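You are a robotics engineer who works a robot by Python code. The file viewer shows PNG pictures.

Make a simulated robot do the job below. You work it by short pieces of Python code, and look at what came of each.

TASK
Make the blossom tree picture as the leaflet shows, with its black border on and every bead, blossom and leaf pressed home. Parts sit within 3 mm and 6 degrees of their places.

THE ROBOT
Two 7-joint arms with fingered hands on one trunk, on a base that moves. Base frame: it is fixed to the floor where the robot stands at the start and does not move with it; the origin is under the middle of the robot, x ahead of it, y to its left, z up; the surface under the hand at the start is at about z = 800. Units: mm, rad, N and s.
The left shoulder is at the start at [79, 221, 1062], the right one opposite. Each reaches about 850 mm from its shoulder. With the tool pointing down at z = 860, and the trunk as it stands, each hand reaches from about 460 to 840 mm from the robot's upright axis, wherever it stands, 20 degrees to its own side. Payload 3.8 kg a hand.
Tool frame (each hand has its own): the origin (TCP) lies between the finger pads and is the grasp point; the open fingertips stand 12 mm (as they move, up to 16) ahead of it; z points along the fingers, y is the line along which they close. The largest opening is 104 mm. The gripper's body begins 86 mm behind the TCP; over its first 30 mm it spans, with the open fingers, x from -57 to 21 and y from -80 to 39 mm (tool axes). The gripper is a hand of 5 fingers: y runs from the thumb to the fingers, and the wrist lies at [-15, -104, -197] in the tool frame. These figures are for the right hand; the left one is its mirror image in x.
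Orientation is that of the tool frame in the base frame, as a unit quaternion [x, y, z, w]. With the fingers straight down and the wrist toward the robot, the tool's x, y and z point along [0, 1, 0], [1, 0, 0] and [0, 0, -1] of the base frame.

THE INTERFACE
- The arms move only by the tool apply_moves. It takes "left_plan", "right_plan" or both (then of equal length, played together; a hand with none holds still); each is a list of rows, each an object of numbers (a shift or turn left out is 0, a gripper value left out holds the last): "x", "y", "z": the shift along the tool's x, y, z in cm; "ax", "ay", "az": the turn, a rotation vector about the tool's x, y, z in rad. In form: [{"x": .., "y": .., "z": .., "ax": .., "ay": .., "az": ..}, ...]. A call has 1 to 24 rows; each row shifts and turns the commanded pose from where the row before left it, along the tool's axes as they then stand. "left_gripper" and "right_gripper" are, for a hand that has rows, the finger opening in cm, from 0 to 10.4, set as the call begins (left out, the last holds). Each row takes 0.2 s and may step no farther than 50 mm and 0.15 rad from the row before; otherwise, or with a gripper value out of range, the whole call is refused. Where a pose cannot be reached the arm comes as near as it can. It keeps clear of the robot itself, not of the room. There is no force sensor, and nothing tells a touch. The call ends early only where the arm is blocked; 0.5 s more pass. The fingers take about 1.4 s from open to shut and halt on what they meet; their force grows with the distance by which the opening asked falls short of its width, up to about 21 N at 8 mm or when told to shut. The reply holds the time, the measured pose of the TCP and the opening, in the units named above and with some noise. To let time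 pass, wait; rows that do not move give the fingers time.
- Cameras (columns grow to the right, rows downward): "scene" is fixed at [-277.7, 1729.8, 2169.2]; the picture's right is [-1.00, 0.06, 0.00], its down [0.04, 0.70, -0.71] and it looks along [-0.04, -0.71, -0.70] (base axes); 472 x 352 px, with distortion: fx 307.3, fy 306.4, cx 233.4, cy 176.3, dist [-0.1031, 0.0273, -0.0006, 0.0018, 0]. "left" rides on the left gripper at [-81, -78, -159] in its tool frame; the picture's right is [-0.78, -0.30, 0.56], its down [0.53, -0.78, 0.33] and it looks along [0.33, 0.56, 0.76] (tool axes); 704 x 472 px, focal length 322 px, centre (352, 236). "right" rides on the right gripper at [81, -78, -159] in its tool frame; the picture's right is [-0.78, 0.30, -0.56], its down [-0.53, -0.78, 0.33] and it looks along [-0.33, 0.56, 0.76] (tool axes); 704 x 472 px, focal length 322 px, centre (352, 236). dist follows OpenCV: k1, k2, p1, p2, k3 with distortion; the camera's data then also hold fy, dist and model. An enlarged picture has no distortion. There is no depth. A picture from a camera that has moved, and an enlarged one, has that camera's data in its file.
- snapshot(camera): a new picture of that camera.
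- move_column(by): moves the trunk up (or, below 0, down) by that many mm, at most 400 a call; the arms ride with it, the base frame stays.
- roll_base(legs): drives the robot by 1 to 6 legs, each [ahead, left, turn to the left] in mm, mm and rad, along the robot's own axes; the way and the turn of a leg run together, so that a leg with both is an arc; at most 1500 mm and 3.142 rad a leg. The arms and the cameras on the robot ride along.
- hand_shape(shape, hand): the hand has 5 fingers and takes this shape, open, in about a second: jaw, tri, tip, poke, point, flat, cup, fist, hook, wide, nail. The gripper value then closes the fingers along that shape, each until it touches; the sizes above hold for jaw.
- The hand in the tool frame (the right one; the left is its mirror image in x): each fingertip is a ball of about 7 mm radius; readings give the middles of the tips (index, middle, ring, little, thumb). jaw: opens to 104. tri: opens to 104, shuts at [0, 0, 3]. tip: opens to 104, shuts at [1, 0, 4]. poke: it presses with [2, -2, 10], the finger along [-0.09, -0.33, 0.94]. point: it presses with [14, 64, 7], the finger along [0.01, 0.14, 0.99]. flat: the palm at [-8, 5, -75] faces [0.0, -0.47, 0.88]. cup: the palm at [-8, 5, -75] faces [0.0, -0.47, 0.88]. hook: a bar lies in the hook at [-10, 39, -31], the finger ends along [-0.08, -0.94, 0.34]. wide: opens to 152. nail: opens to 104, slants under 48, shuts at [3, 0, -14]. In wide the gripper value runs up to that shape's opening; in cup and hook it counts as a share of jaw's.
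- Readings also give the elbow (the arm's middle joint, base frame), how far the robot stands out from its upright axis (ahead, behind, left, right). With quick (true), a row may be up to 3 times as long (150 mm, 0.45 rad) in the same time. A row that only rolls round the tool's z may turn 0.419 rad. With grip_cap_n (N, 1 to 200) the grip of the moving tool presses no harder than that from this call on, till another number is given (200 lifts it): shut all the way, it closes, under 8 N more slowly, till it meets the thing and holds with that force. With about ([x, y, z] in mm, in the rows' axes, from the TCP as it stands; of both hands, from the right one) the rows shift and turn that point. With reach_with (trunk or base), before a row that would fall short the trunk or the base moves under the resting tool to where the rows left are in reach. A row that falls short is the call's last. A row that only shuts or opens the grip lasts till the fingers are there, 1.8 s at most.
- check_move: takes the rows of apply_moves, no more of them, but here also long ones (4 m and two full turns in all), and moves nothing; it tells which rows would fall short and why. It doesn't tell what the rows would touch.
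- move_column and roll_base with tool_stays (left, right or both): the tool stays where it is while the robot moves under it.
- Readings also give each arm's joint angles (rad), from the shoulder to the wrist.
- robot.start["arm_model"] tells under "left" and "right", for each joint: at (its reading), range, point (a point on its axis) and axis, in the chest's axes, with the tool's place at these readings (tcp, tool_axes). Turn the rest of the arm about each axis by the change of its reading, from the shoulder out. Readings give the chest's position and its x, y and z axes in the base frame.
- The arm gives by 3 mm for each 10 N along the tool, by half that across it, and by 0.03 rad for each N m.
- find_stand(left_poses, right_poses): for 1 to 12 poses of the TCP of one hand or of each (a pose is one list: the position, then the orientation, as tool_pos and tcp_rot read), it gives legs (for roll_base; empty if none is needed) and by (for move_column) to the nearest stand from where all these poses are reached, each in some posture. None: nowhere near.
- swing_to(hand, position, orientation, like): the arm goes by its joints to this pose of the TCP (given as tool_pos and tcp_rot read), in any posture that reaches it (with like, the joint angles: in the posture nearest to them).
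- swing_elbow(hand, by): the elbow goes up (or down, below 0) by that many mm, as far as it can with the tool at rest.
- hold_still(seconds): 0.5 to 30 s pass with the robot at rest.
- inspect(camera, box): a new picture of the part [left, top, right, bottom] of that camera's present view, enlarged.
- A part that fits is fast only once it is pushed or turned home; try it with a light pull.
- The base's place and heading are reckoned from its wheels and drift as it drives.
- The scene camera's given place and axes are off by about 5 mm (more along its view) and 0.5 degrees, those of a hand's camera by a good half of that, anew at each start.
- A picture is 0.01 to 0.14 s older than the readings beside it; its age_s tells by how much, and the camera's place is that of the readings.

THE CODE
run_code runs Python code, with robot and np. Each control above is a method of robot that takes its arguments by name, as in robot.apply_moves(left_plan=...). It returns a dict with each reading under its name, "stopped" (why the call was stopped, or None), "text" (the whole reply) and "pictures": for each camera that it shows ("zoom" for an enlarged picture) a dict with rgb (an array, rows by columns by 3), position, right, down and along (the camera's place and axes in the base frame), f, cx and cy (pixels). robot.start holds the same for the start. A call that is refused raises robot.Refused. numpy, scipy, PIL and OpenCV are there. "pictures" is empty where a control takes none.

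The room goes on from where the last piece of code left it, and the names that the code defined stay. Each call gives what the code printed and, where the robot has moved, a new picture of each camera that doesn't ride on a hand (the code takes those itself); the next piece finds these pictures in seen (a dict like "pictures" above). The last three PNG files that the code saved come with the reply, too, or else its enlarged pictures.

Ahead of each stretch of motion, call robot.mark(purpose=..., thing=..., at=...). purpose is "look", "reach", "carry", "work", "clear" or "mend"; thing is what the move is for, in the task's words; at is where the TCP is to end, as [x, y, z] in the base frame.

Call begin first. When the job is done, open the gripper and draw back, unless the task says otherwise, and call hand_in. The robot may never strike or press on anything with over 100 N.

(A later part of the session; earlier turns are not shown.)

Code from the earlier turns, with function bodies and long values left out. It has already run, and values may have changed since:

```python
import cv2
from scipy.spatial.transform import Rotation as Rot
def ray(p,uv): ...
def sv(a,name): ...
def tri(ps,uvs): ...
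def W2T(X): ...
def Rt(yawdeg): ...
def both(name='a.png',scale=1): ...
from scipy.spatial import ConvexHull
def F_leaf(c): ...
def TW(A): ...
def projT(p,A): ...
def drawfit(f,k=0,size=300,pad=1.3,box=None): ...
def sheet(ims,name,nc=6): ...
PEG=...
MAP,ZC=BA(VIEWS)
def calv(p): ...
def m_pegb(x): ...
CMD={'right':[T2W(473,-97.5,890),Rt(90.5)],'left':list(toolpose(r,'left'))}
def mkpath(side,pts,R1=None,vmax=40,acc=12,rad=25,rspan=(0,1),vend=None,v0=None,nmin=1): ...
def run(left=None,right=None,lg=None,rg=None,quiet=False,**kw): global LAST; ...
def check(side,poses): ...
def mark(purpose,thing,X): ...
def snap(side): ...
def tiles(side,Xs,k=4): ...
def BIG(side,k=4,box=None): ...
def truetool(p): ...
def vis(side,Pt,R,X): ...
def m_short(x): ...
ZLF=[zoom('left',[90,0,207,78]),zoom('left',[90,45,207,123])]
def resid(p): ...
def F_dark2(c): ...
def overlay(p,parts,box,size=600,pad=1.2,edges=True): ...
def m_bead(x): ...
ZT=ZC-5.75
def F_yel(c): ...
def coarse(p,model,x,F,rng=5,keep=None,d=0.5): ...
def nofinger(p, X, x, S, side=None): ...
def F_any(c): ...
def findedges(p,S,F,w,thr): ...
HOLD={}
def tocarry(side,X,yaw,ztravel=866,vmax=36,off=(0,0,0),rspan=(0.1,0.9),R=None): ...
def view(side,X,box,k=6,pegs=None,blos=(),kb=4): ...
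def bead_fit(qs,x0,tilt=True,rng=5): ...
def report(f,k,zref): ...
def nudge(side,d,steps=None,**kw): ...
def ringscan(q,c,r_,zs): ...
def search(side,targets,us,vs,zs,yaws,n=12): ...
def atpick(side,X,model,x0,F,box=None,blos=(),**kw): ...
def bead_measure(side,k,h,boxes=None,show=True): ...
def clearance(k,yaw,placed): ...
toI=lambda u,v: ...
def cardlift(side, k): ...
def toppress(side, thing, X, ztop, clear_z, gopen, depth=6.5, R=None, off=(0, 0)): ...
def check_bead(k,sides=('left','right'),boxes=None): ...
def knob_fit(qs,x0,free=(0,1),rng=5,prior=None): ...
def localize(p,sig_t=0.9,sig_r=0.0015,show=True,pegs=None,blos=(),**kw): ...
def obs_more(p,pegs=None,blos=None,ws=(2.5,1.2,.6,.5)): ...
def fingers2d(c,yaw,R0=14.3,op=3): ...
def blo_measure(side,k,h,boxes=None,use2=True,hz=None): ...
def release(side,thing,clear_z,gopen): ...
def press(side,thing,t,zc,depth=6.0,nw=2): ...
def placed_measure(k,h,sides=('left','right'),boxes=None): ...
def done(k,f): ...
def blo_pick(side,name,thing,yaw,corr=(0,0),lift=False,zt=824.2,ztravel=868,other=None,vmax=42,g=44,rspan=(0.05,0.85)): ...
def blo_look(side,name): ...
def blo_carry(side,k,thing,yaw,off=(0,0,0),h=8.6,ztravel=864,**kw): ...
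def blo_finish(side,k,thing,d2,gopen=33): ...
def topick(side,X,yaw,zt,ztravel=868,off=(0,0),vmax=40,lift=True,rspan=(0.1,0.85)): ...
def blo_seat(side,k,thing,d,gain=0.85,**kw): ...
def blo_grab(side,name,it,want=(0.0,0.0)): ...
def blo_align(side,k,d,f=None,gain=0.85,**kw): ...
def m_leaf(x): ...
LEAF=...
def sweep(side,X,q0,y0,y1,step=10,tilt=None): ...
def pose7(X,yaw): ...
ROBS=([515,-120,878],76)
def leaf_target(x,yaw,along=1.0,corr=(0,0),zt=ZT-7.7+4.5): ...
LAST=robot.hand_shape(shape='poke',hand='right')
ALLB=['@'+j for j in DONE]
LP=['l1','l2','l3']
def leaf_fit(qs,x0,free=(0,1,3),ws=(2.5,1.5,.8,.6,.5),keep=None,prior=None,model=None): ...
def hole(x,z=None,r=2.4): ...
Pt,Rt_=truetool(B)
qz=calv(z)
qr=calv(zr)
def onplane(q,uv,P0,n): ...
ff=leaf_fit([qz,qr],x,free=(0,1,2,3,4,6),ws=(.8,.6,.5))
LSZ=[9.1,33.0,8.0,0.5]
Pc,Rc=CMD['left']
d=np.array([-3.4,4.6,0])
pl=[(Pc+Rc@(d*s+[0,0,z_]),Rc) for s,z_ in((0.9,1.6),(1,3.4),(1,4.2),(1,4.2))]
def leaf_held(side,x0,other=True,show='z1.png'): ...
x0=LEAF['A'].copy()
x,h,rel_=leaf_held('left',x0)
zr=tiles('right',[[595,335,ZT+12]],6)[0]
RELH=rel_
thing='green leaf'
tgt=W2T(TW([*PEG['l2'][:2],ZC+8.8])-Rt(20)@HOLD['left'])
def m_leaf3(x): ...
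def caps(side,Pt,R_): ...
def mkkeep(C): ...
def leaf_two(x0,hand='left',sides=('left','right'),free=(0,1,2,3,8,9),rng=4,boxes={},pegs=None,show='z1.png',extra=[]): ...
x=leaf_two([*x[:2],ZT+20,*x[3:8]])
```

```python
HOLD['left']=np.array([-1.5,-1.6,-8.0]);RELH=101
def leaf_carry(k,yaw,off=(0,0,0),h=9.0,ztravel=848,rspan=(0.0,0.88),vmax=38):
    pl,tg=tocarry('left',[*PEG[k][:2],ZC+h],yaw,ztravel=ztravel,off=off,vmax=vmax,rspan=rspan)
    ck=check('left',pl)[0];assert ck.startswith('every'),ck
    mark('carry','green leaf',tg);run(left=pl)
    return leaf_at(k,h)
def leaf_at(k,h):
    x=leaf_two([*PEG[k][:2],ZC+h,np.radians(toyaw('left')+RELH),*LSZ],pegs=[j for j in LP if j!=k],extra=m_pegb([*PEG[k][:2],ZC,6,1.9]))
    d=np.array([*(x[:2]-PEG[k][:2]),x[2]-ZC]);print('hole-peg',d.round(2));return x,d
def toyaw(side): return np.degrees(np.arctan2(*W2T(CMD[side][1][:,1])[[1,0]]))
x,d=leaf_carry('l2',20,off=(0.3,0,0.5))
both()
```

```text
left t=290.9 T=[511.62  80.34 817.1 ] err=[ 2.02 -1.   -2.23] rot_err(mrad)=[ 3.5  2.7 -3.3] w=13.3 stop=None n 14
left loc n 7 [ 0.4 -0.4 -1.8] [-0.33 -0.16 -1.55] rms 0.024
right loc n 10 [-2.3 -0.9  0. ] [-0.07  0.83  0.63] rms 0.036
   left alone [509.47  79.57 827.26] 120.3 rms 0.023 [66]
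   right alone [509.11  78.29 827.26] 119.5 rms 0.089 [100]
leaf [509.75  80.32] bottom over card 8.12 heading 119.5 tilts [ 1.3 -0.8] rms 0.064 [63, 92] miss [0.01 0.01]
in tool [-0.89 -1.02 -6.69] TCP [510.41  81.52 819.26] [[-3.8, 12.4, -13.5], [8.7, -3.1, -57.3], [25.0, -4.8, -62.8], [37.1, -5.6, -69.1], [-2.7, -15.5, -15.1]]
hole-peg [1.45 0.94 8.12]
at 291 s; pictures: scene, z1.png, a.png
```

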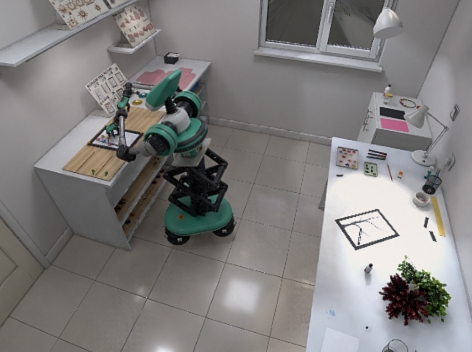

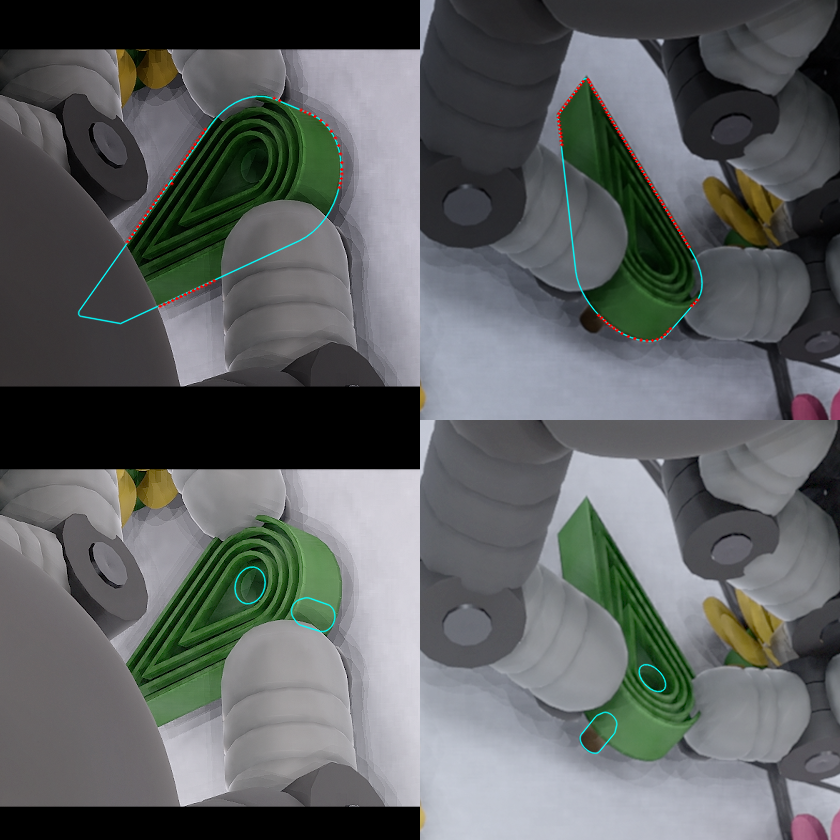

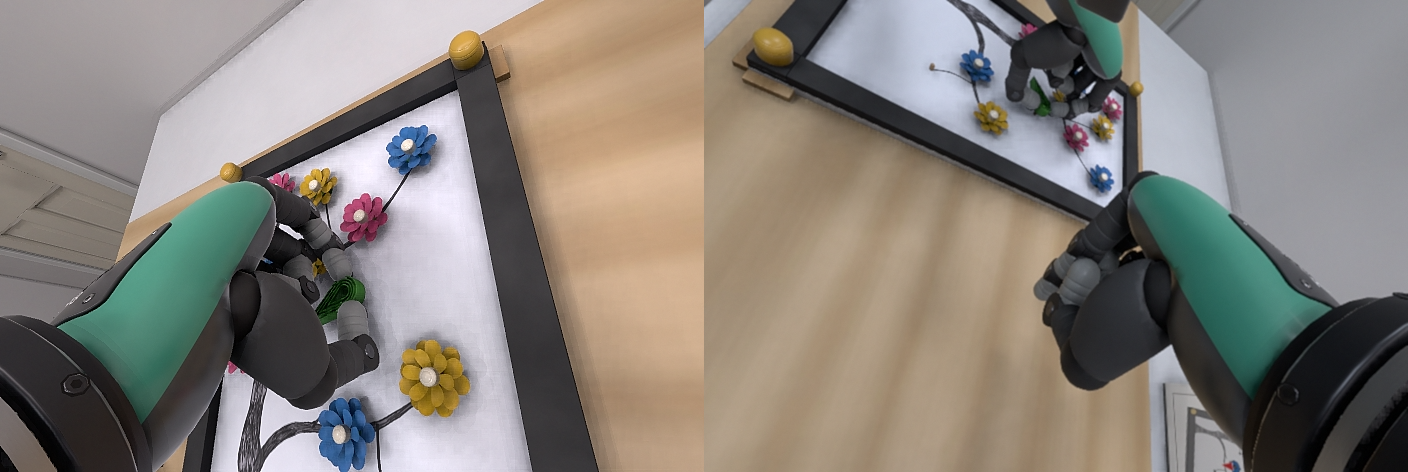

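```python
HOLD['left']=np.array([-0.9,-1.0,-6.7]);RELH=99.5
nudge('left',[-0.8*d[0],-0.8*d[1],0],steps=[-0.7])
x,d=leaf_at('l2',7.4)
```

```text
left t=291.4 T=[508.29  80.47 816.9 ] err=[-0.15 -0.12 -1.73] rot_err(mrad)=[ 3.5  2.7 -3.3] w=13.3 stop=None n 1
left loc n 7 [ 0.2 -0.3 -1.9] [-0.81  0.06  0.72] rms 0.027
right loc n 10 [-2.4 -0.6 -0. ] [-0.1   0.75  0.65] rms 0.031
   left alone [508.62  79.59 824.53] 120.5 rms 0.082 [64]
   right alone [508.06  79.09 824.53] 119.6 rms 0.072 [94]
leaf [508.31  79.48] bottom over card 6.48 heading 119.4 tilts [ 0.6 -0.9] rms 0.053 [63, 91] miss [0.21 0.21]
in tool [-0.79 -1.13 -6.49] TCP [509.11  80.61 817.83] [[-3.8, 12.4, -13.5], [8.7, -3.1, -57.3], [25.0, -4.8, -62.8], [37.1, -5.6, -69.1], [-2.7, -15.5, -15.1]]
hole-peg [-0.    0.09  6.48]
at 291 s; pictures: scene, z1.png
```

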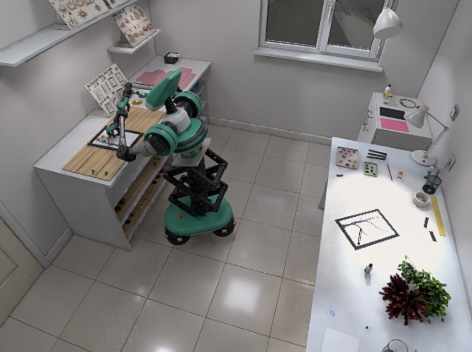

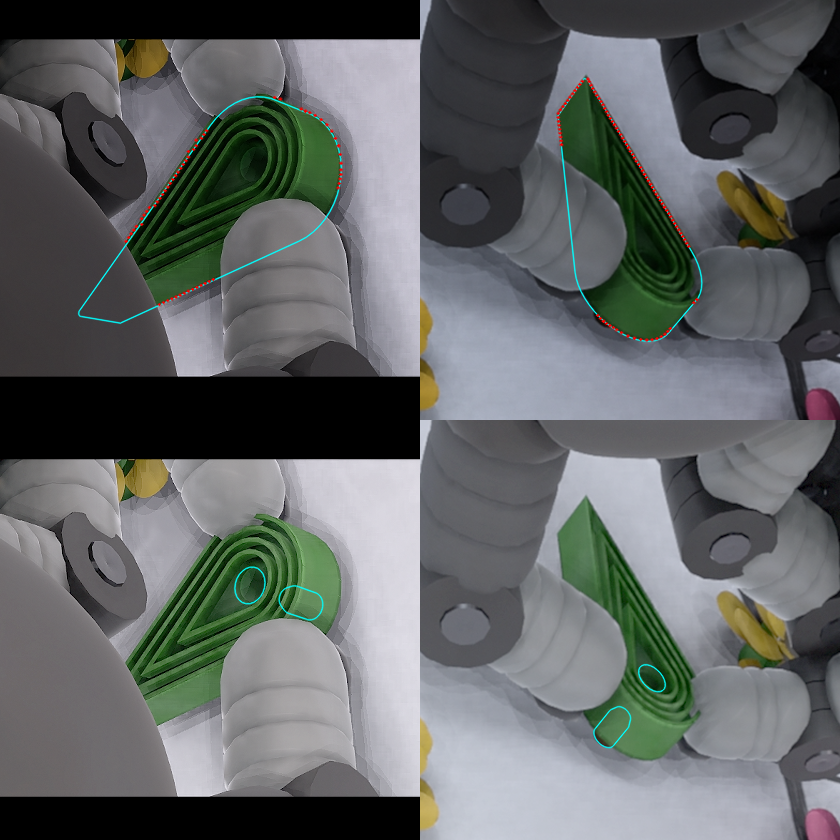

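```python
nudge('left',[0,0,0],steps=[-1.2,-3,-4.6])
x,d=leaf_at('l2',1.9)
```

```text
left t=292.4 T=[508.16  81.48 813.4 ] err=[-0.28  0.89 -0.63] rot_err(mrad)=[ 1.8 -0.9 -3.3] w=13.4 stop=None n 3
left loc n 7 [-1.1 -2.1 -3.4] [-0.72  0.69 -0.54] rms 0.029
right loc n 10 [-2.2 -0.7 -0.1] [-0.05  0.84  0.53] rms 0.036
   left alone [507.99  80.73 821.3 ] 122.8 rms 0.029 [62]
   right alone [507.41  81.35 821.3 ] 124.5 rms 0.036 [66]
leaf [507.35  79.56] bottom over card 4.68 heading 119.6 tilts [ 2.  -4.2] rms 0.045 [65, 91] miss [0.35 0.35]
in tool [-1.78 -1.38 -7.92] TCP [508.06  81.72 814.61] [[-3.8, 12.4, -13.5], [8.7, -3.1, -57.3], [25.0, -4.8, -62.8], [37.1, -5.6, -69.1], [-2.7, -15.5, -15.1]]
hole-peg [-0.96  0.18  4.68]
at 292 s; pictures: scene, z1.png
```

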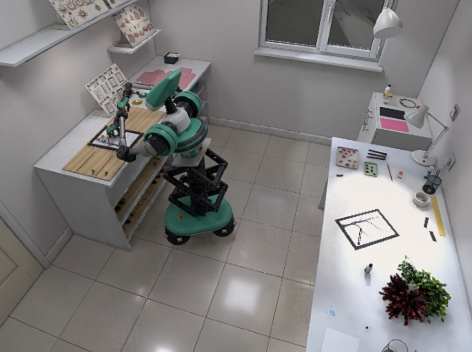

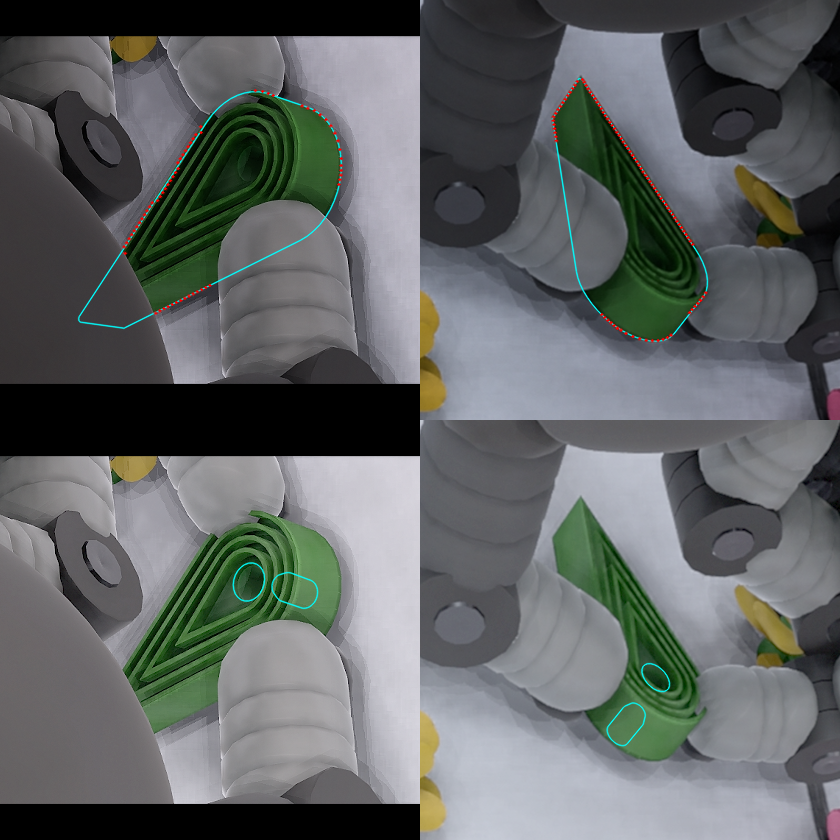

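```python
nudge('left',[0.9,-0.6,0],steps=[0.3])
x,d=leaf_at('l2',3)
```

```text
left t=292.8 T=[508.44  81.58 813.  ] err=[-0.9   1.59 -1.33] rot_err(mrad)=[ 3.5  2.7 -3.3] w=13.4 stop=None n 1
left loc n 7 [-0.5 -1.8 -3.7] [-0.77  0.88 -0.63] rms 0.031
right loc n 10 [-2.2 -0.8 -0.1] [0.07 0.85 0.67] rms 0.035
   left alone [508.26  80.82 820.9 ] 123.1 rms 0.036 [62]
   right alone [507.68  81.44 820.9 ] 124.9 rms 0.044 [66]
leaf [507.54  79.52] bottom over card 4.38 heading 119.5 tilts [ 2.2 -4.5] rms 0.045 [65, 92] miss [0.35 0.35]
in tool [-1.89 -1.47 -8.02] TCP [508.29  81.81 814.2 ] [[-3.8, 12.4, -13.5], [8.7, -3.1, -57.3], [25.0, -4.8, -62.8], [37.1, -5.6, -69.1], [-2.7, -15.5, -15.1]]
hole-peg [-0.76  0.14  4.38]
at 293 s; pictures: scene, z1.png
```

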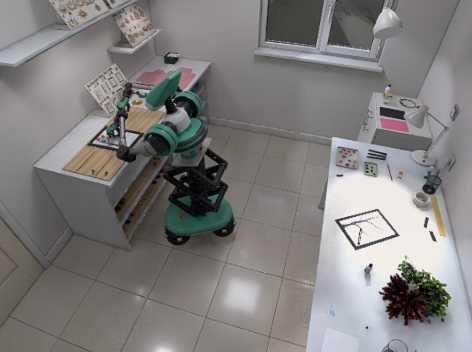

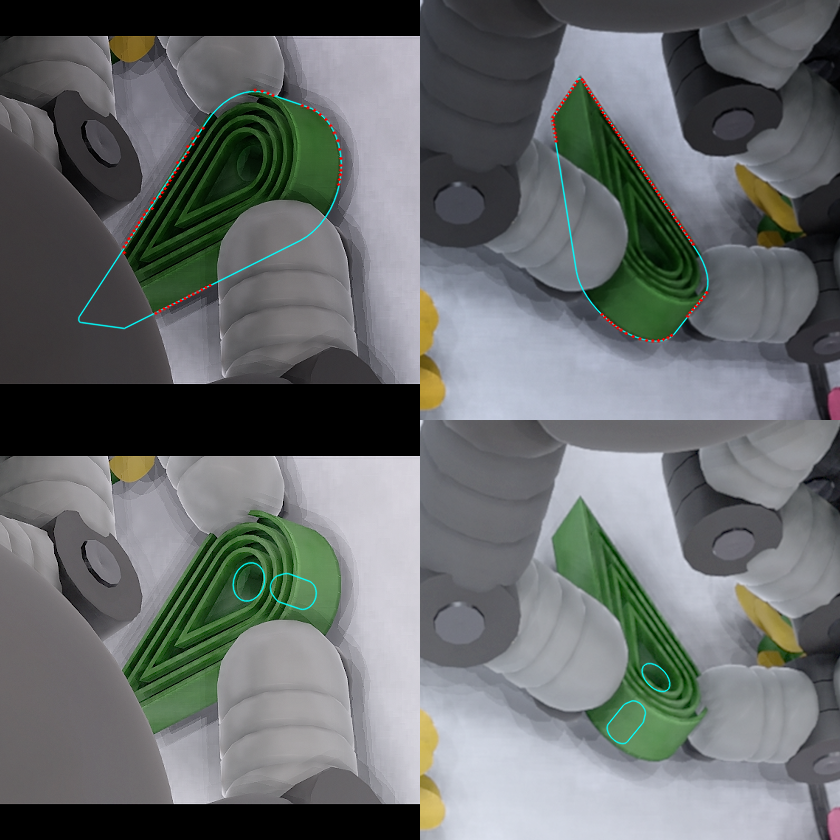

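```python
nudge('left',[0.8,-0.4,0],steps=[0,-1.0,-1.8])
x,d=leaf_at('l2',2.5)
```

```text
left t=293.8 T=[509.15  80.13 812.6 ] err=[-0.99  0.54  0.07] rot_err(mrad)=[ 1.8 -0.9 -3.3] w=13.4 stop=None n 3
left loc n 7 [ 0.5 -0.8 -1.5] [ 0.28  1.15 -1.36] rms 0.033
right loc n 10 [-2.2 -0.8 -0. ] [-0.02  0.85  0.64] rms 0.032
   left alone [508.62  79.77 820.03] 118.7 rms 0.06 [63]
   right alone [508.66  80.28 820.03] 118.4 rms 0.043 [92]
leaf [508.37  79.34] bottom over card 2.92 heading 118.4 tilts [ 1.6 -0.2] rms 0.053 [64, 97] miss [0.04 0.04]
in tool [-1.06 -1.44 -7.43] TCP [509.37  80.83 813.33] [[-3.8, 12.4, -13.5], [8.7, -3.1, -57.3], [25.0, -4.8, -62.8], [37.1, -5.6, -69.1], [-2.0, -14.9, -14.9]]
hole-peg [ 0.06 -0.04  2.92]
at 294 s; pictures: scene, z1.png
```

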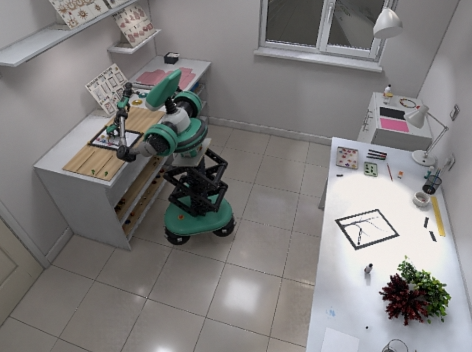

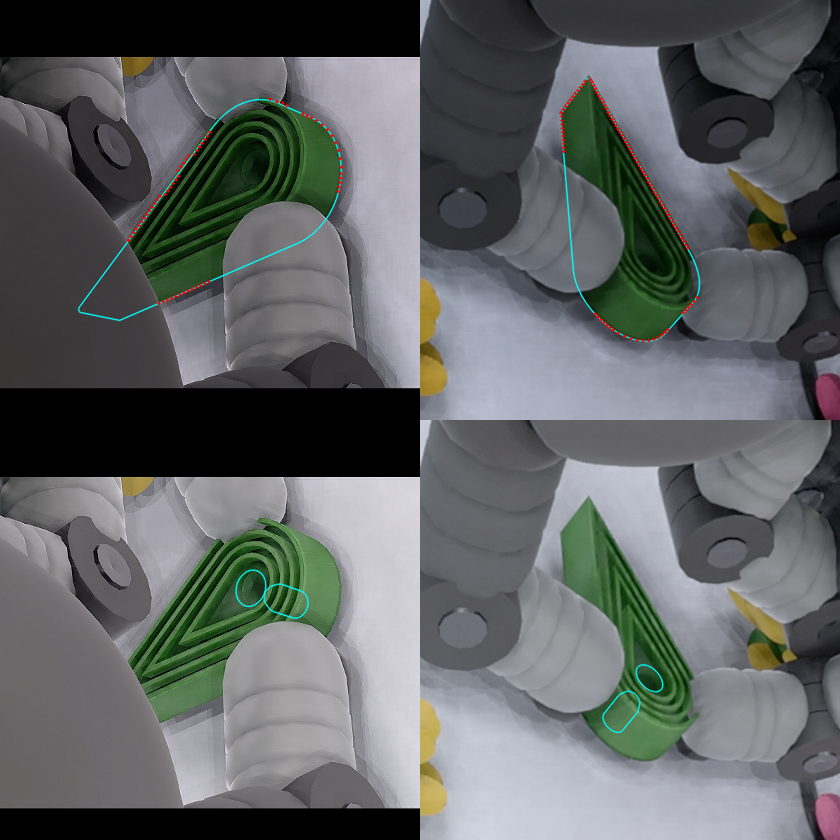

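```python
print(LAST['right_fingertips'])
nudge('left',[0,0,0],steps=[-1.5])
Pc,Rc=CMD['left'];c=W2T(Pc)
LOBS=([470,300,890],-70)
mark('clear','green leaf',LOBS[0])
run(left=[(Pc,Rc),(TW(c+[0,0,0.8]),Rc)],lg=24,grip_cap_n=200)
PK=np.array([2.6,0.3,3.4])   # right poke ball centre in the tool
def pk_tool(X,yaw): return W2T(TW(X)-Rt(yaw)@PK)
def polar(k,rho,hd,z): return np.array([PEG[k][0]+rho*np.cos(np.radians(hd)),PEG[k][1]+rho*np.sin(np.radians(hd)),z])
plL=mkpath('left',[[c[0],c[1],856],LOBS[0]],Rt(LOBS[1]),vmax=30,acc=7,v0=7,vend=5,rad=20,rspan=(0.16,1))
PYAW=45
tg=pk_tool(polar('l2',32,96,ZC+12),PYAW)+[1.0,0.5,0]
plR=mkpath('right',[[tg[0],tg[1],868],tg],Rt(PYAW),vmax=36,acc=8,v0=8,vend=3,rad=22,rspan=(0,0.8))
plR=[tuple(CMD['right'])]*4+plR
print(len(plL),len(plR),check('left',plL)[0],check('right',plR)[0])
print([ (round(W2T(a[0])[1]),round(W2T(b[0])[1])) for a,b in zip(plL,plR)])
mark('reach','green leaf',tg)
run(left=plL,right=plR)
print(LAST['right_fingertips'],LAST['left_fingertips'])
both()
```

```text
[[3.7, -0.1, 3.0], [-9.7, -3.3, -46.2], [-24.9, -6.3, -54.8], [-36.8, -9.6, -61.1], [5.6, -3.2, -41.3]]
left t=294.2 T=[509.48  81.62 813.  ] err=[-0.66  2.03  1.97] rot_err(mrad)=[ 0.9  1.8 -3.3] w=13.4 stop=None n 1
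left t=295.9 T=[510.02  81.59 813.4 ] err=[-0.12  2.    1.57] rot_err(mrad)=[ 3.5  2.7 -3.3] w=23.8 stop=None n 2
17 16 every row is in reach right hand would fall short: row 12, 13, 14, 15 (row 12: the arm would meet the other arm; short by 5.0 mm and 0.017 rad; the last pose is in reach with the trunk moved by -100.0 mm; with reach_with the robot looks for a place from which the rows are in reach)
[(80, -120), (80, -120), (80, -120), (88, -120), (107, -113), (126, -98), (145, -76), (164, -47), (184, -15), (203, 18), (222, 51), (241, 82), (260, 105), (277, 110), (289, 110), (297, 110)]
left t=299.7 T=[469.83 302.44 890.  ] err=[-0.17  2.44  0.  ] rot_err(mrad)=[ 0.1 -6.3  4.5] w=23.8 stop=None n 17
right t=299.7 T=[507.98 109.02 832.7 ] err=[ 0.39 -0.64 -0.53] rot_err(mrad)=[-3.9  0.9 -0.2] w=0.2 stop=None n 17
[[3.7, -0.1, 3.0], [-9.7, -3.3, -46.2], [-25.2, -7.6, -55.6], [-36.8, -9.6, -61.1], [5.6, -3.2, -41.3]] [[-2.3, 19.2, -13.9], [9.1, -4.2, -46.8], [25.1, -7.3, -56.0], [36.3, -8.4, -62.4], [-1.5, -20.0, -15.2]]
at 300 s; pictures: scene, a.png
```

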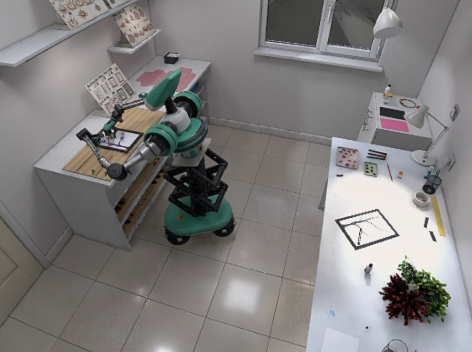

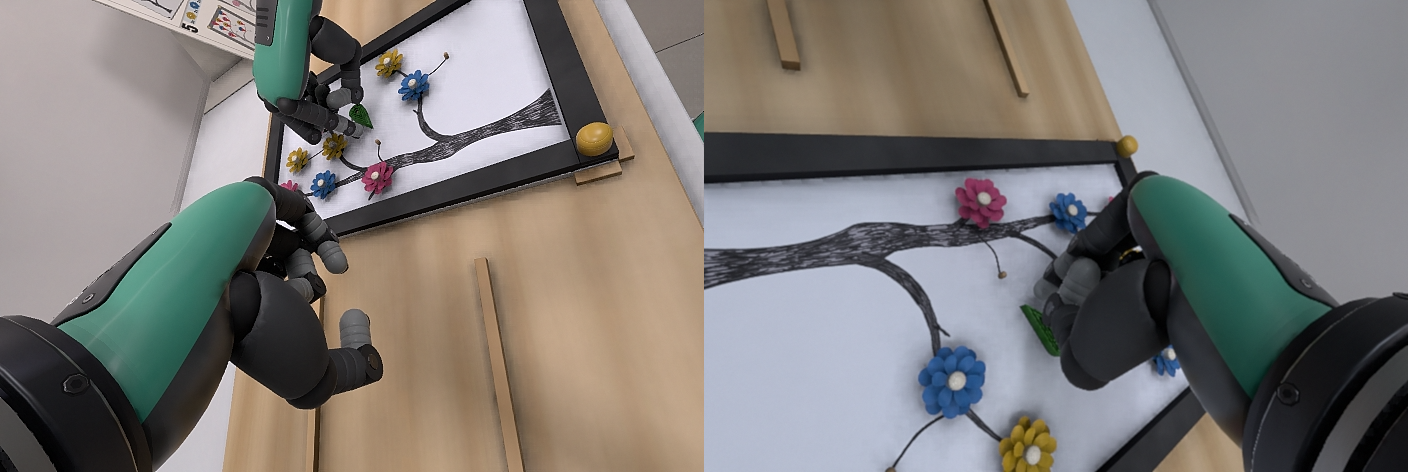

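```python
def leaf_on(k,hd,sides=('left','right'),free=(0,1,2,3,8,9),boxes={},show='z1.png',z0=0.25):
    qs=[];TT={}
    for s in sides:
        B=BIG(s,4,boxes.get(s));localize(B,pegs=[j for j in LP if j!=k],blos=ALLB);TT[s]=truetool(B)
        z=tiles(s,[polar(k,8,hd,ZC+4)],6)[0];z['dv']=B['dv'];qs.append(calv(z))
    keep=None
    if 'right' in TT:
        Pt,R_=TT['right'];b=Pt+R_@np.array([3.2,0.1,3.2]);keep=mkkeep([(W2T(b),W2T(b+R_@np.array([3,11,-31])),8.6)])
        bl=W2T(b);dd=bl[:2]-PEG[k][:2];print('ball',bl.round(2),'over card',(bl[2]-ZC).round(2),'rho',np.linalg.norm(dd).round(2),'at',np.degrees(np.arctan2(dd[1],dd[0])).round(1),'true-cmd',W2T(Pt-CMD['right'][0]).round(2))
    best=None
    for da in(-12,-6,0,6,12):
        f=leaf_fit(qs,[*PEG[k][:2],ZC+z0,np.radians(hd+da),*LSZ,0,0],free=(3,),ws=(2.5,1.5,.8),keep=keep,model=m_leaf3)
        if f and(best is None or f['inl']>best['inl']): best=f
    f=leaf_fit(qs,best['x'],free=free,ws=(1.2,.8,.6,.5),keep=keep,model=m_leaf3,prior={8:0.03,9:0.03} if 8 in free else None);x=f['x']
    print(k,'hole-peg',(x[:2]-PEG[k][:2]).round(2),'bottom',(x[2]-ZC).round(2),'heading',(np.degrees(x[3])%360).round(1),'(want 245.3) tilts',np.degrees(x[8:]).round(1),'rms',round(f['rms'],3),f['n'],'inl',round(f['inl'],2))
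    sheet([drawfit(f,j,560,2.2) for j in range(len(qs))],show)
    return x,(bl if 'right' in TT else None)
x,bl=leaf_on('l2',118)
```

```text
left loc n 16 [-1.3 -1.2 -3.8] [ 1.46 -1.96 -0.94] rms 0.056
right loc n 13 [-0.7 -0.1 -0.1] [0.15 2.08 1.04] rms 0.043
ball [504.68 110.87 830.14] over card 12.31 rho 31.69 at 96.6 true-cmd [-0.72 -1.12  0.11]
l2 hole-peg [ 0.52 -0.01] bottom 0.41 heading 121.2 (want 245.3) tilts [-2.5  1.4] rms 0.033 [92, 88] inl 0.63
at 300 s; pictures: z1.png
```

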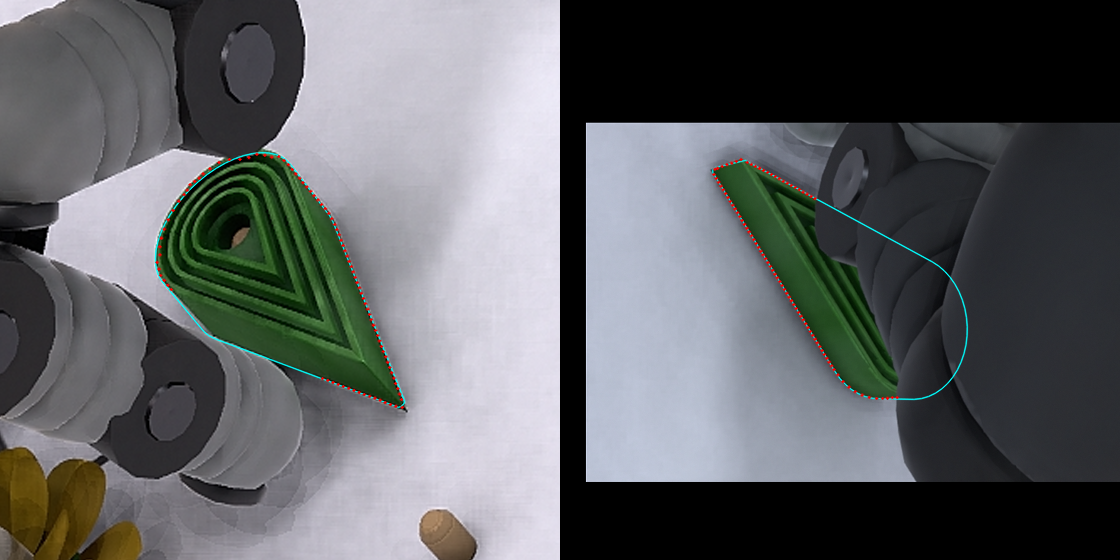

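```python
OFFR=W2T(CMD['right'][0])-bl   # commanded TCP minus true ball centre
pts=[polar('l2',31.7,97,ZC+9.2)]+[polar('l2',r_,a,ZC+8.7) for r_,a in zip((31,30,29,28.5,28,28,28,28,28,28),(105,118,133,149,165,181,195,206,214,218))]
pl=[(TW(p+OFFR),Rt(PYAW)) for p in pts]
print(check('right',pl)[0])
mark('work','green leaf',pts[-1]+OFFR)
run(right=pl)
x,bl=leaf_on('l2',237)
```

```text
every row is in reach
right t=302.1 T=[489.01  60.92 829.5 ] err=[-0.15 -0.02 -0.13] rot_err(mrad)=[-1.5  2.4 -0.2] w=0.2 stop=None n 11
left loc n 18 [ 0.4  0.4 -2. ] [ 1.2  -2.54 -0.74] rms 0.052
right loc n 15 [-1.1 -0.2  0.6] [ 0.01  1.25 -0.45] rms 0.041
ball [486.99  63.01 826.51] over card 8.68 rho 26.88 at -142.5 true-cmd [ 0.03 -0.26  0.08]
l2 hole-peg [ 0.23 -0.38] bottom 0.32 heading 238.9 (want 245.3) tilts [ 0.4 -0.1] rms 0.052 [100, 34] inl 0.45
at 302 s; pictures: scene, z1.png
```

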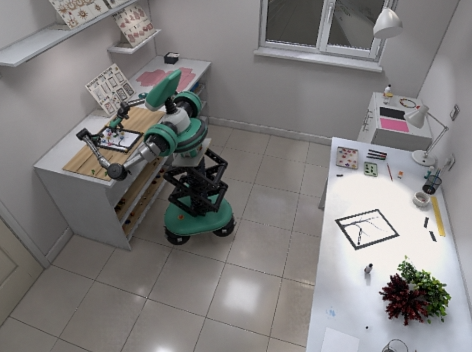

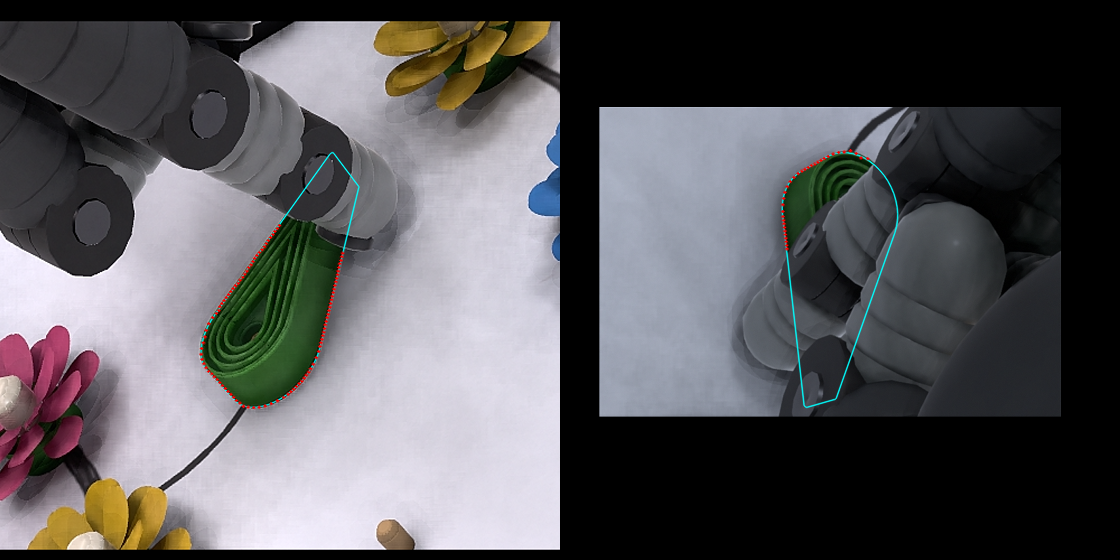

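```python
print(len(ZLF),[ (type(z), z['rgb'].shape if isinstance(z,dict) else None) for z in ZLF])
import os;print(os.getcwd(),sorted(os.listdir('.'))[:80])
sheet([cv2.resize(z['rgb'],(528,354)) for z in ZLF],'z1.png',3)
```

```text
4 [(<class 'dict'>, (472, 704, 3)), (<class 'dict'>, (472, 704, 3)), (<class 'dict'>, (472, 704, 3)), (<class 'dict'>, (472, 704, 3))]
/workdir/runs/start0 ['.link', '.mark', '.new', '.shown', 'L0.png', 'R0.png', 'a.png', 'now.json', 'o1.png', 'o2.png', 'o3.png', 'pics', 'printed.txt', 'z.png', 'z1.png', 'z2.png', 'z3.png']
at 302 s; pictures: z1.png
```

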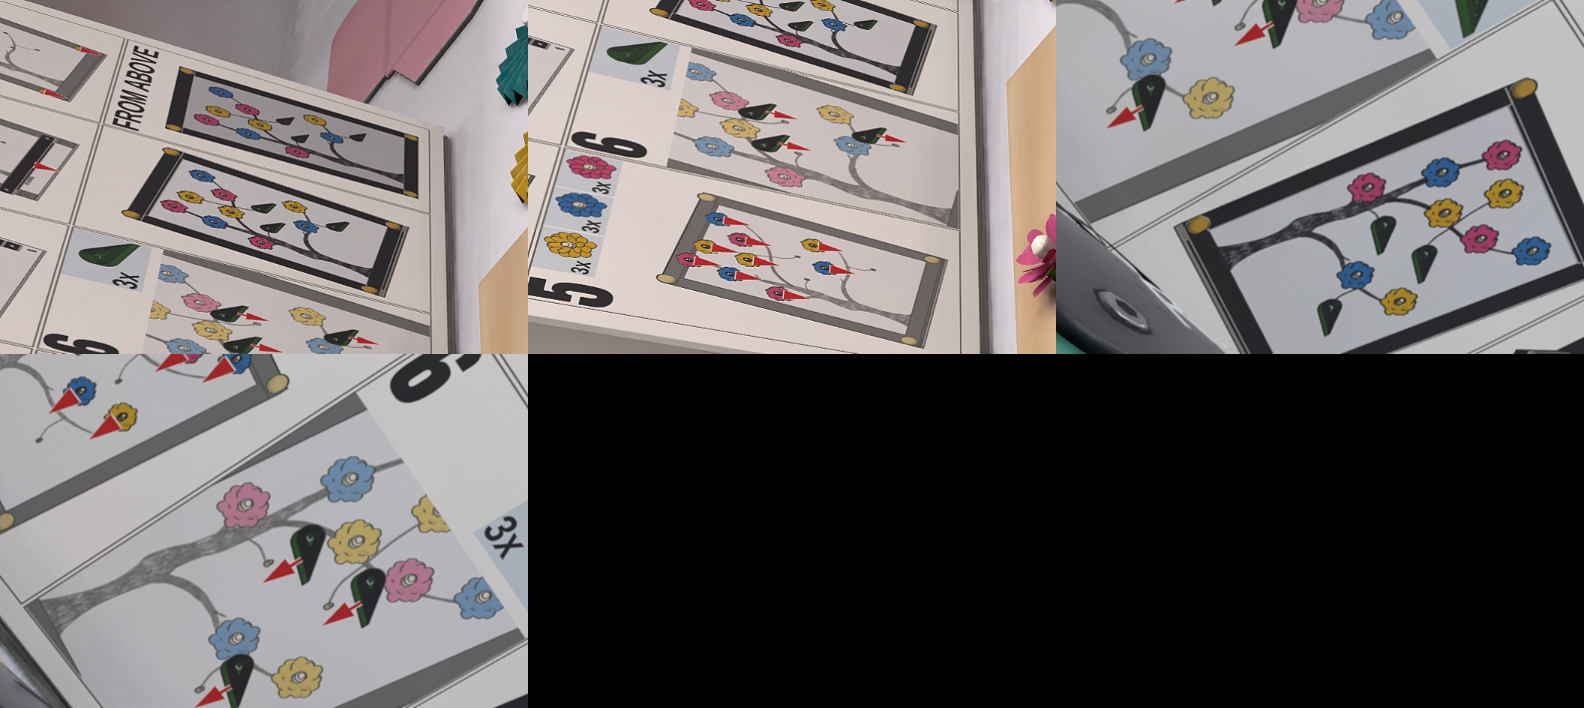

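```python
order=['p1','b1','p2','y1','y2','p3','b2','b3','y3']
g0={0:[(203,114),(249,133),(297,152),(219,112),(258,124),(248,108),(222,93),(334,137),(316,120)],
    2:[(446,154),(384,173),(310,187),(448,193),(386,213),(423,239),(475,250),(298,275),(343,301)]}
ims=[]
for i,g in g0.items():
    im=ZLF[i]['rgb'];g=np.array(g,float)*704/528
    # refine to the colour blob's centre
    f_=im.astype(float);n_=f_/(f_.sum(-1,keepdims=True)+20);G=[]
    for k,p in zip(order,g):
        m={'p':(n_[...,0]-n_[...,1]>0.13)&(n_[...,2]>n_[...,1]-0.02),'b':n_[...,2]-n_[...,0]>0.08,'y':(n_[...,1]-n_[...,2]>0.11)}[k[0]].astype(np.uint8)
        m=cv2.morphologyEx(m,cv2.MORPH_CLOSE,np.ones((3,3),np.uint8))
        cs,_=cv2.findContours(m,cv2.RETR_EXTERNAL,cv2.CHAIN_APPROX_NONE);cs=[cv2.convexHull(c) for c in cs if cv2.contourArea(c)>30]
        ce=np.array([[cv2.moments(c)['m10']/cv2.moments(c)['m00'],cv2.moments(c)['m01']/cv2.moments(c)['m00']] for c in cs]);G.append(ce[np.linalg.norm(ce-p,axis=1).argmin()])
    dst=np.array([[(220-PEG[k][1])*3,(650-PEG[k][0])*3] for k in order])
    Hm,_=cv2.findHomography(np.array(G),dst);print(i,'res mm',(np.linalg.norm(cv2.perspectiveTransform(np.array(G)[None],Hm)[0]-dst,axis=1)/3).round(1))
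    w=cv2.warpPerspective(im,Hm,(720,960),flags=cv2.INTER_CUBIC);w=(255*(w/255.)**0.6).astype(np.uint8)
    for k in LP:
        P_=m_leaf([*PEG[k][:2],0,np.radians(245.3),*LSZ])[0][:60];uv=np.c_[(220-P_[:,1])*3,(650-P_[:,0])*3];uv=uv[ConvexHull(uv).vertices]
        cv2.polylines(w,[(uv*16).astype(np.int32)],True,(0,255,255),1,cv2.LINE_AA,4)
    ims.append(w)
sv(np.hstack(ims),'z1.png')
```

```text
0 res mm [0.2 0.4 0.3 0.1 0.1 0.2 0.2 0.1 0.2]
2 res mm [0.1 0.1 0.1 0.  0.1 0.2 0.1 0.  0.1]
at 302 s; pictures: z1.png
```

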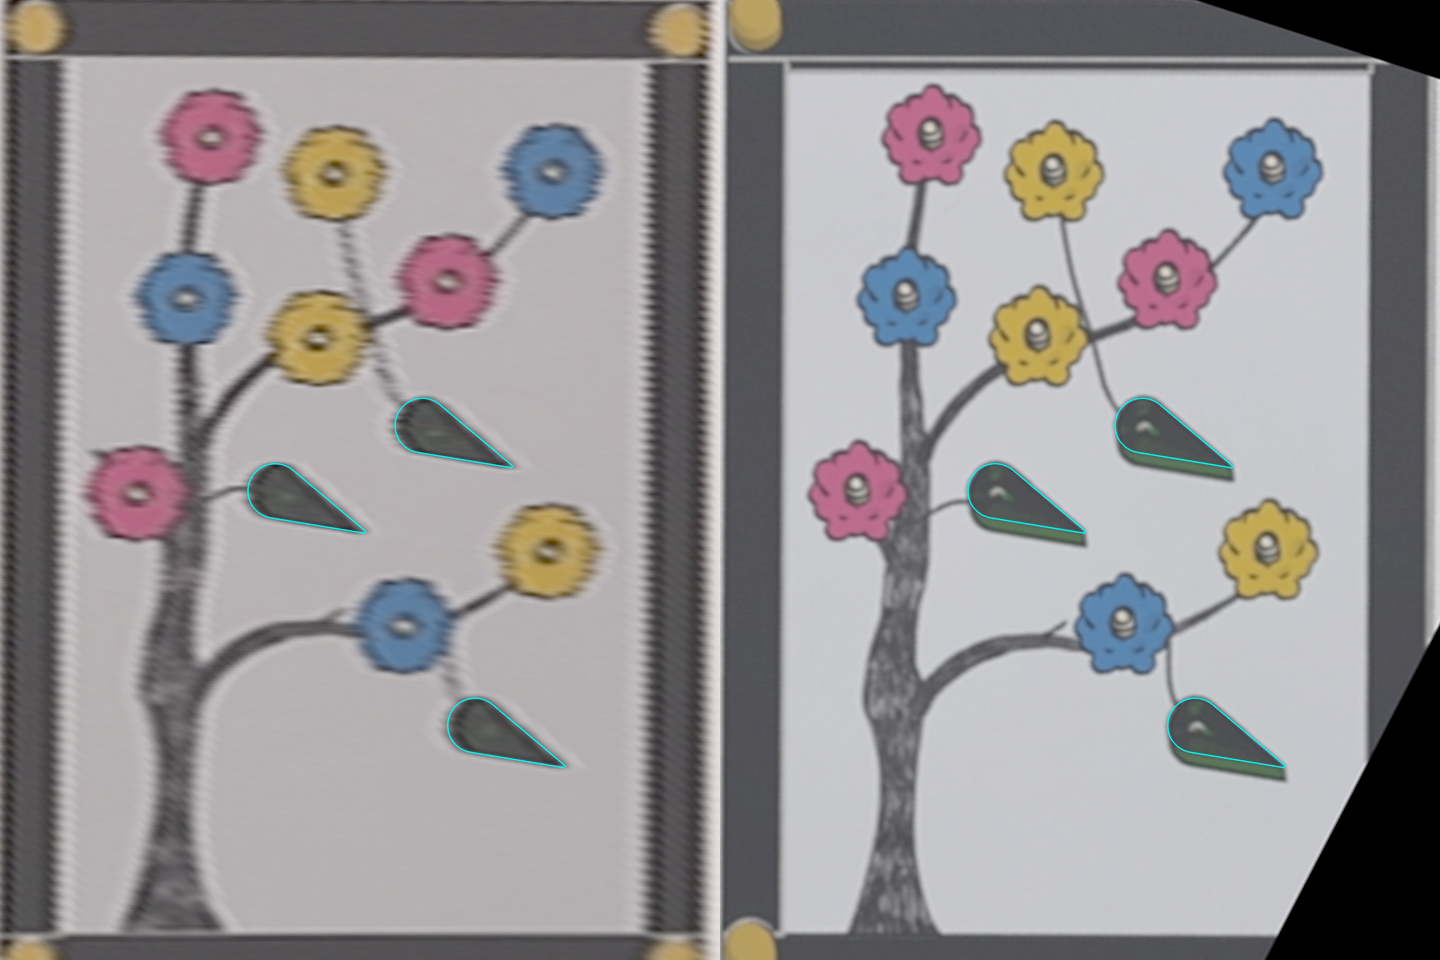

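```python
dn=2.2*np.array([np.cos(np.radians(347)),np.sin(np.radians(347)),0])
Pc,Rc=CMD['right'];run(right=[(Pc+TW(dn*0.6),Rc),(Pc+TW(dn),Rc)])
x,bl=leaf_on('l2',245)
```

```text
right t=302.7 T=[490.81  60.59 828.3 ] err=[-0.49  0.15 -1.33] rot_err(mrad)=[-3.9  0.9 -0.2] w=0.2 stop=None n 2
left loc n 18 [ 0.3  0.3 -1.9] [ 1.21 -2.51 -0.82] rms 0.053
right loc n 15 [-0.8 -1.1  0. ] [ 0.25  1.08 -0.21] rms 0.041
ball [488.77  62.09 826.07] over card 8.24 rho 26.09 at -138.5 true-cmd [-0.33 -0.69 -0.35]
l2 hole-peg [ 0.24 -0.29] bottom 0.29 heading 245.7 (want 245.3) tilts [-0.2  0.1] rms 0.04 [99, 36] inl 0.45
at 303 s; pictures: scene, z1.png
```

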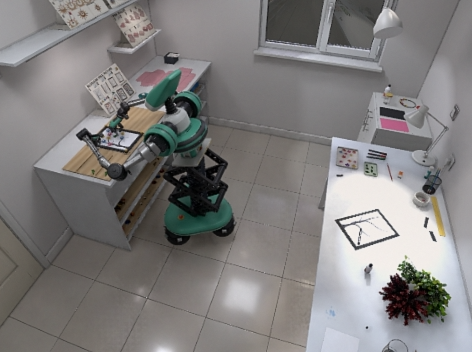

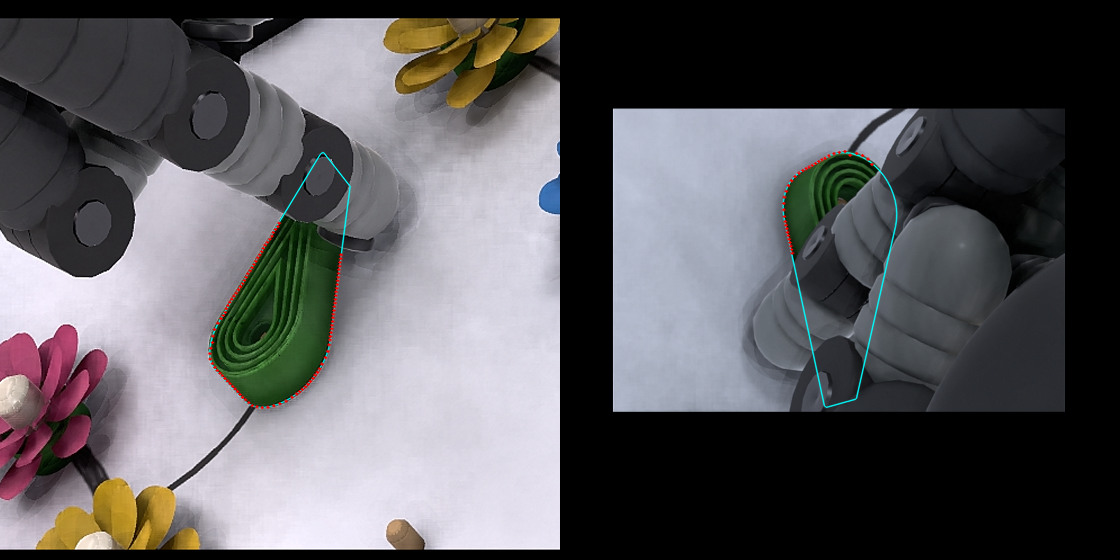

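```python
OFFR=W2T(CMD['right'][0])-bl
back=-np.array([np.cos(np.radians(350)),np.sin(np.radians(350)),0])
pp=polar('l2',1.0,245,ZC)
pts=[bl+back*2+[0,0,3],bl+back*1+[2,2,11],(bl+pp)/2*[1,1,0]+[0,0,ZC+23],pp+[0,0,21],pp+[0,0,17],pp+[0,0,14],pp+[0,0,11],pp+[0,0,8.6]]
mark('work','green leaf',pp+[0,0,15.3]+OFFR)
run(right=[(TW(p+OFFR),Rt(PYAW)) for p in pts]);print(LAST['right_fingertips'])
x,bl=leaf_on('l2',245)
```

```text
right t=304.7 T=[510.2   79.54 835.2 ] err=[-0.21  2.7   5.21] rot_err(mrad)=[ 6.4 -7.6 -0.2] w=0.2 stop=None n 8
[[3.5, -1.9, 2.6], [-9.7, -3.3, -46.2], [-25.2, -7.6, -55.6], [-36.8, -9.6, -61.1], [5.6, -3.2, -41.3]]
left loc n 16 [ 0.6  0.3 -1.1] [ 1.99 -0.94 -0.68] rms 0.053
right loc n 16 [-0.9 -2.8 -0. ] [ 0.45 -0.23 -0.55] rms 0.051
ball [508.09  79.96 832.93] over card 15.1 rho 0.62 at 111.0 true-cmd [-0.15  0.78  6.15]
l2 hole-peg [ 0.22 -0.2 ] bottom 0.6 heading 245.9 (want 245.3) tilts [ 4.1 -0.8] rms 0.029 [121, 92] inl 0.67
at 305 s; pictures: scene, z1.png
```

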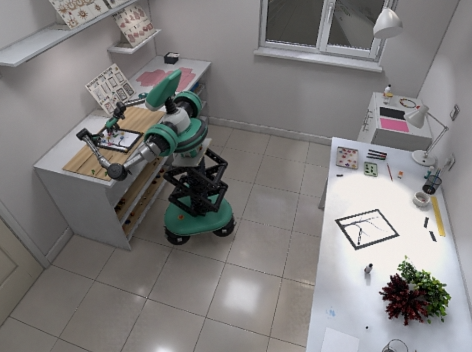

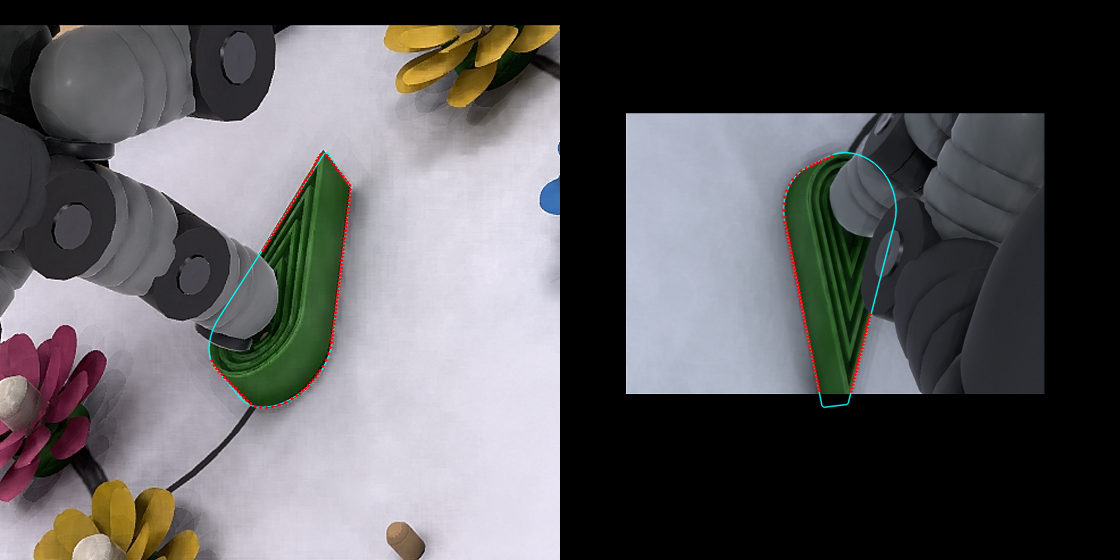

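```python
LP.remove('l2');LDONE=['l2']
NP=np.array([-2.6,-0.8,-14.5])
def leaf_reach(name,yaw,lift=False,g=27,rspan=(0,0.75),corr=(0,0),vmax=30,right=None,via=None):
    tg=leaf_target(LEAF[name],yaw,along=0.5,corr=corr,zt=ZT-6.7+4.5);c=W2T(CMD['left'][0])
    pts=([[c[0],c[1],856]] if lift else [])+(via or [])+[[tg[0],tg[1],850],tg]
    pl=mkpath('left',pts,Rt(yaw),vmax=vmax,acc=8,v0=7,vend=3,rad=22,rspan=rspan)
    return pl,tg
plL,tg=leaf_reach('B',-127)
c=W2T(CMD['right'][0])
plR=mkpath('right',[[c[0],c[1],872],ROBS[0]],Rt(ROBS[1]),vmax=35,acc=8,v0=12,vend=4,rad=20,rspan=(0.2,1))
print(len(plL),len(plR),check('left',plL)[0],check('right',plR)[0])
mark('reach','green leaf',tg)
run(left=plL,right=plR,lg=27)
def leaf_look(name):
    B=BIG('left',4);localize(B,pegs=LP,blos=ALLB);Pt,R_=truetool(B)
    z=tiles('left',[[*(np.array(LEAF[name][:2])+8*np.array([np.cos(LEAF[name][3]),np.sin(LEAF[name][3])])),ZT+5]],6)[0];z['dv']=B['dv'];qz=calv(z)
    keep=mkkeep(caps('left',Pt,R_))
    x,e=coarse(qz,m_leaf,LEAF[name],F_leaf,5,keep=keep);f=leaf_fit([qz],x,keep=keep);x=f['x']
    f2=leaf_fit([qz],x,free=(0,1,2,3),ws=(.8,.6,.5),keep=keep)
    it=R_.T@(TW(x[:3])-Pt)
    print('leaf',x[:3].round(2),np.degrees(x[3]).round(1),round(f['rms'],3),f['n'],'free z',f2['x'][:3].round(2),'TCP',W2T(Pt).round(2),'in tool',it.round(2),LAST['left_fingertips'])
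    sv(np.hstack([snap('left')['rgb'],drawfit(f,0,472,1.8)]),'z1.png');return x,it
x,it=leaf_look('B')
```

```text
13 11 every row is in reach every row is in reach
left t=307.7 T=[447.53 441.24 809.8 ] err=[-0.92  3.21 -0.08] rot_err(mrad)=[-3.6  2.6  0.9] w=27.0 stop=None n 13
right t=307.7 T=[ 514.91 -119.05  878.5 ] err=[-0.09  0.95  0.5 ] rot_err(mrad)=[ 0.3 -6.  -2.4] w=0.2 stop=None n 13
left loc n 3 [ 2.  -0.2  0.3] [ 0.   -2.49 -0.41] rms 0.024
leaf [447.57 439.06 812.08] 127.6 0.065 [117] free z [447.62 438.31 811.  ] TCP [445.3  440.09 810.43] in tool [ 2.43 -0.53 -1.65] [[-2.4, 20.9, -13.1], [9.1, -4.2, -46.8], [25.1, -7.3, -56.0], [36.3, -8.4, -62.4], [-2.0, -21.2, -15.4]]
at 308 s; pictures: scene, z1.png
```

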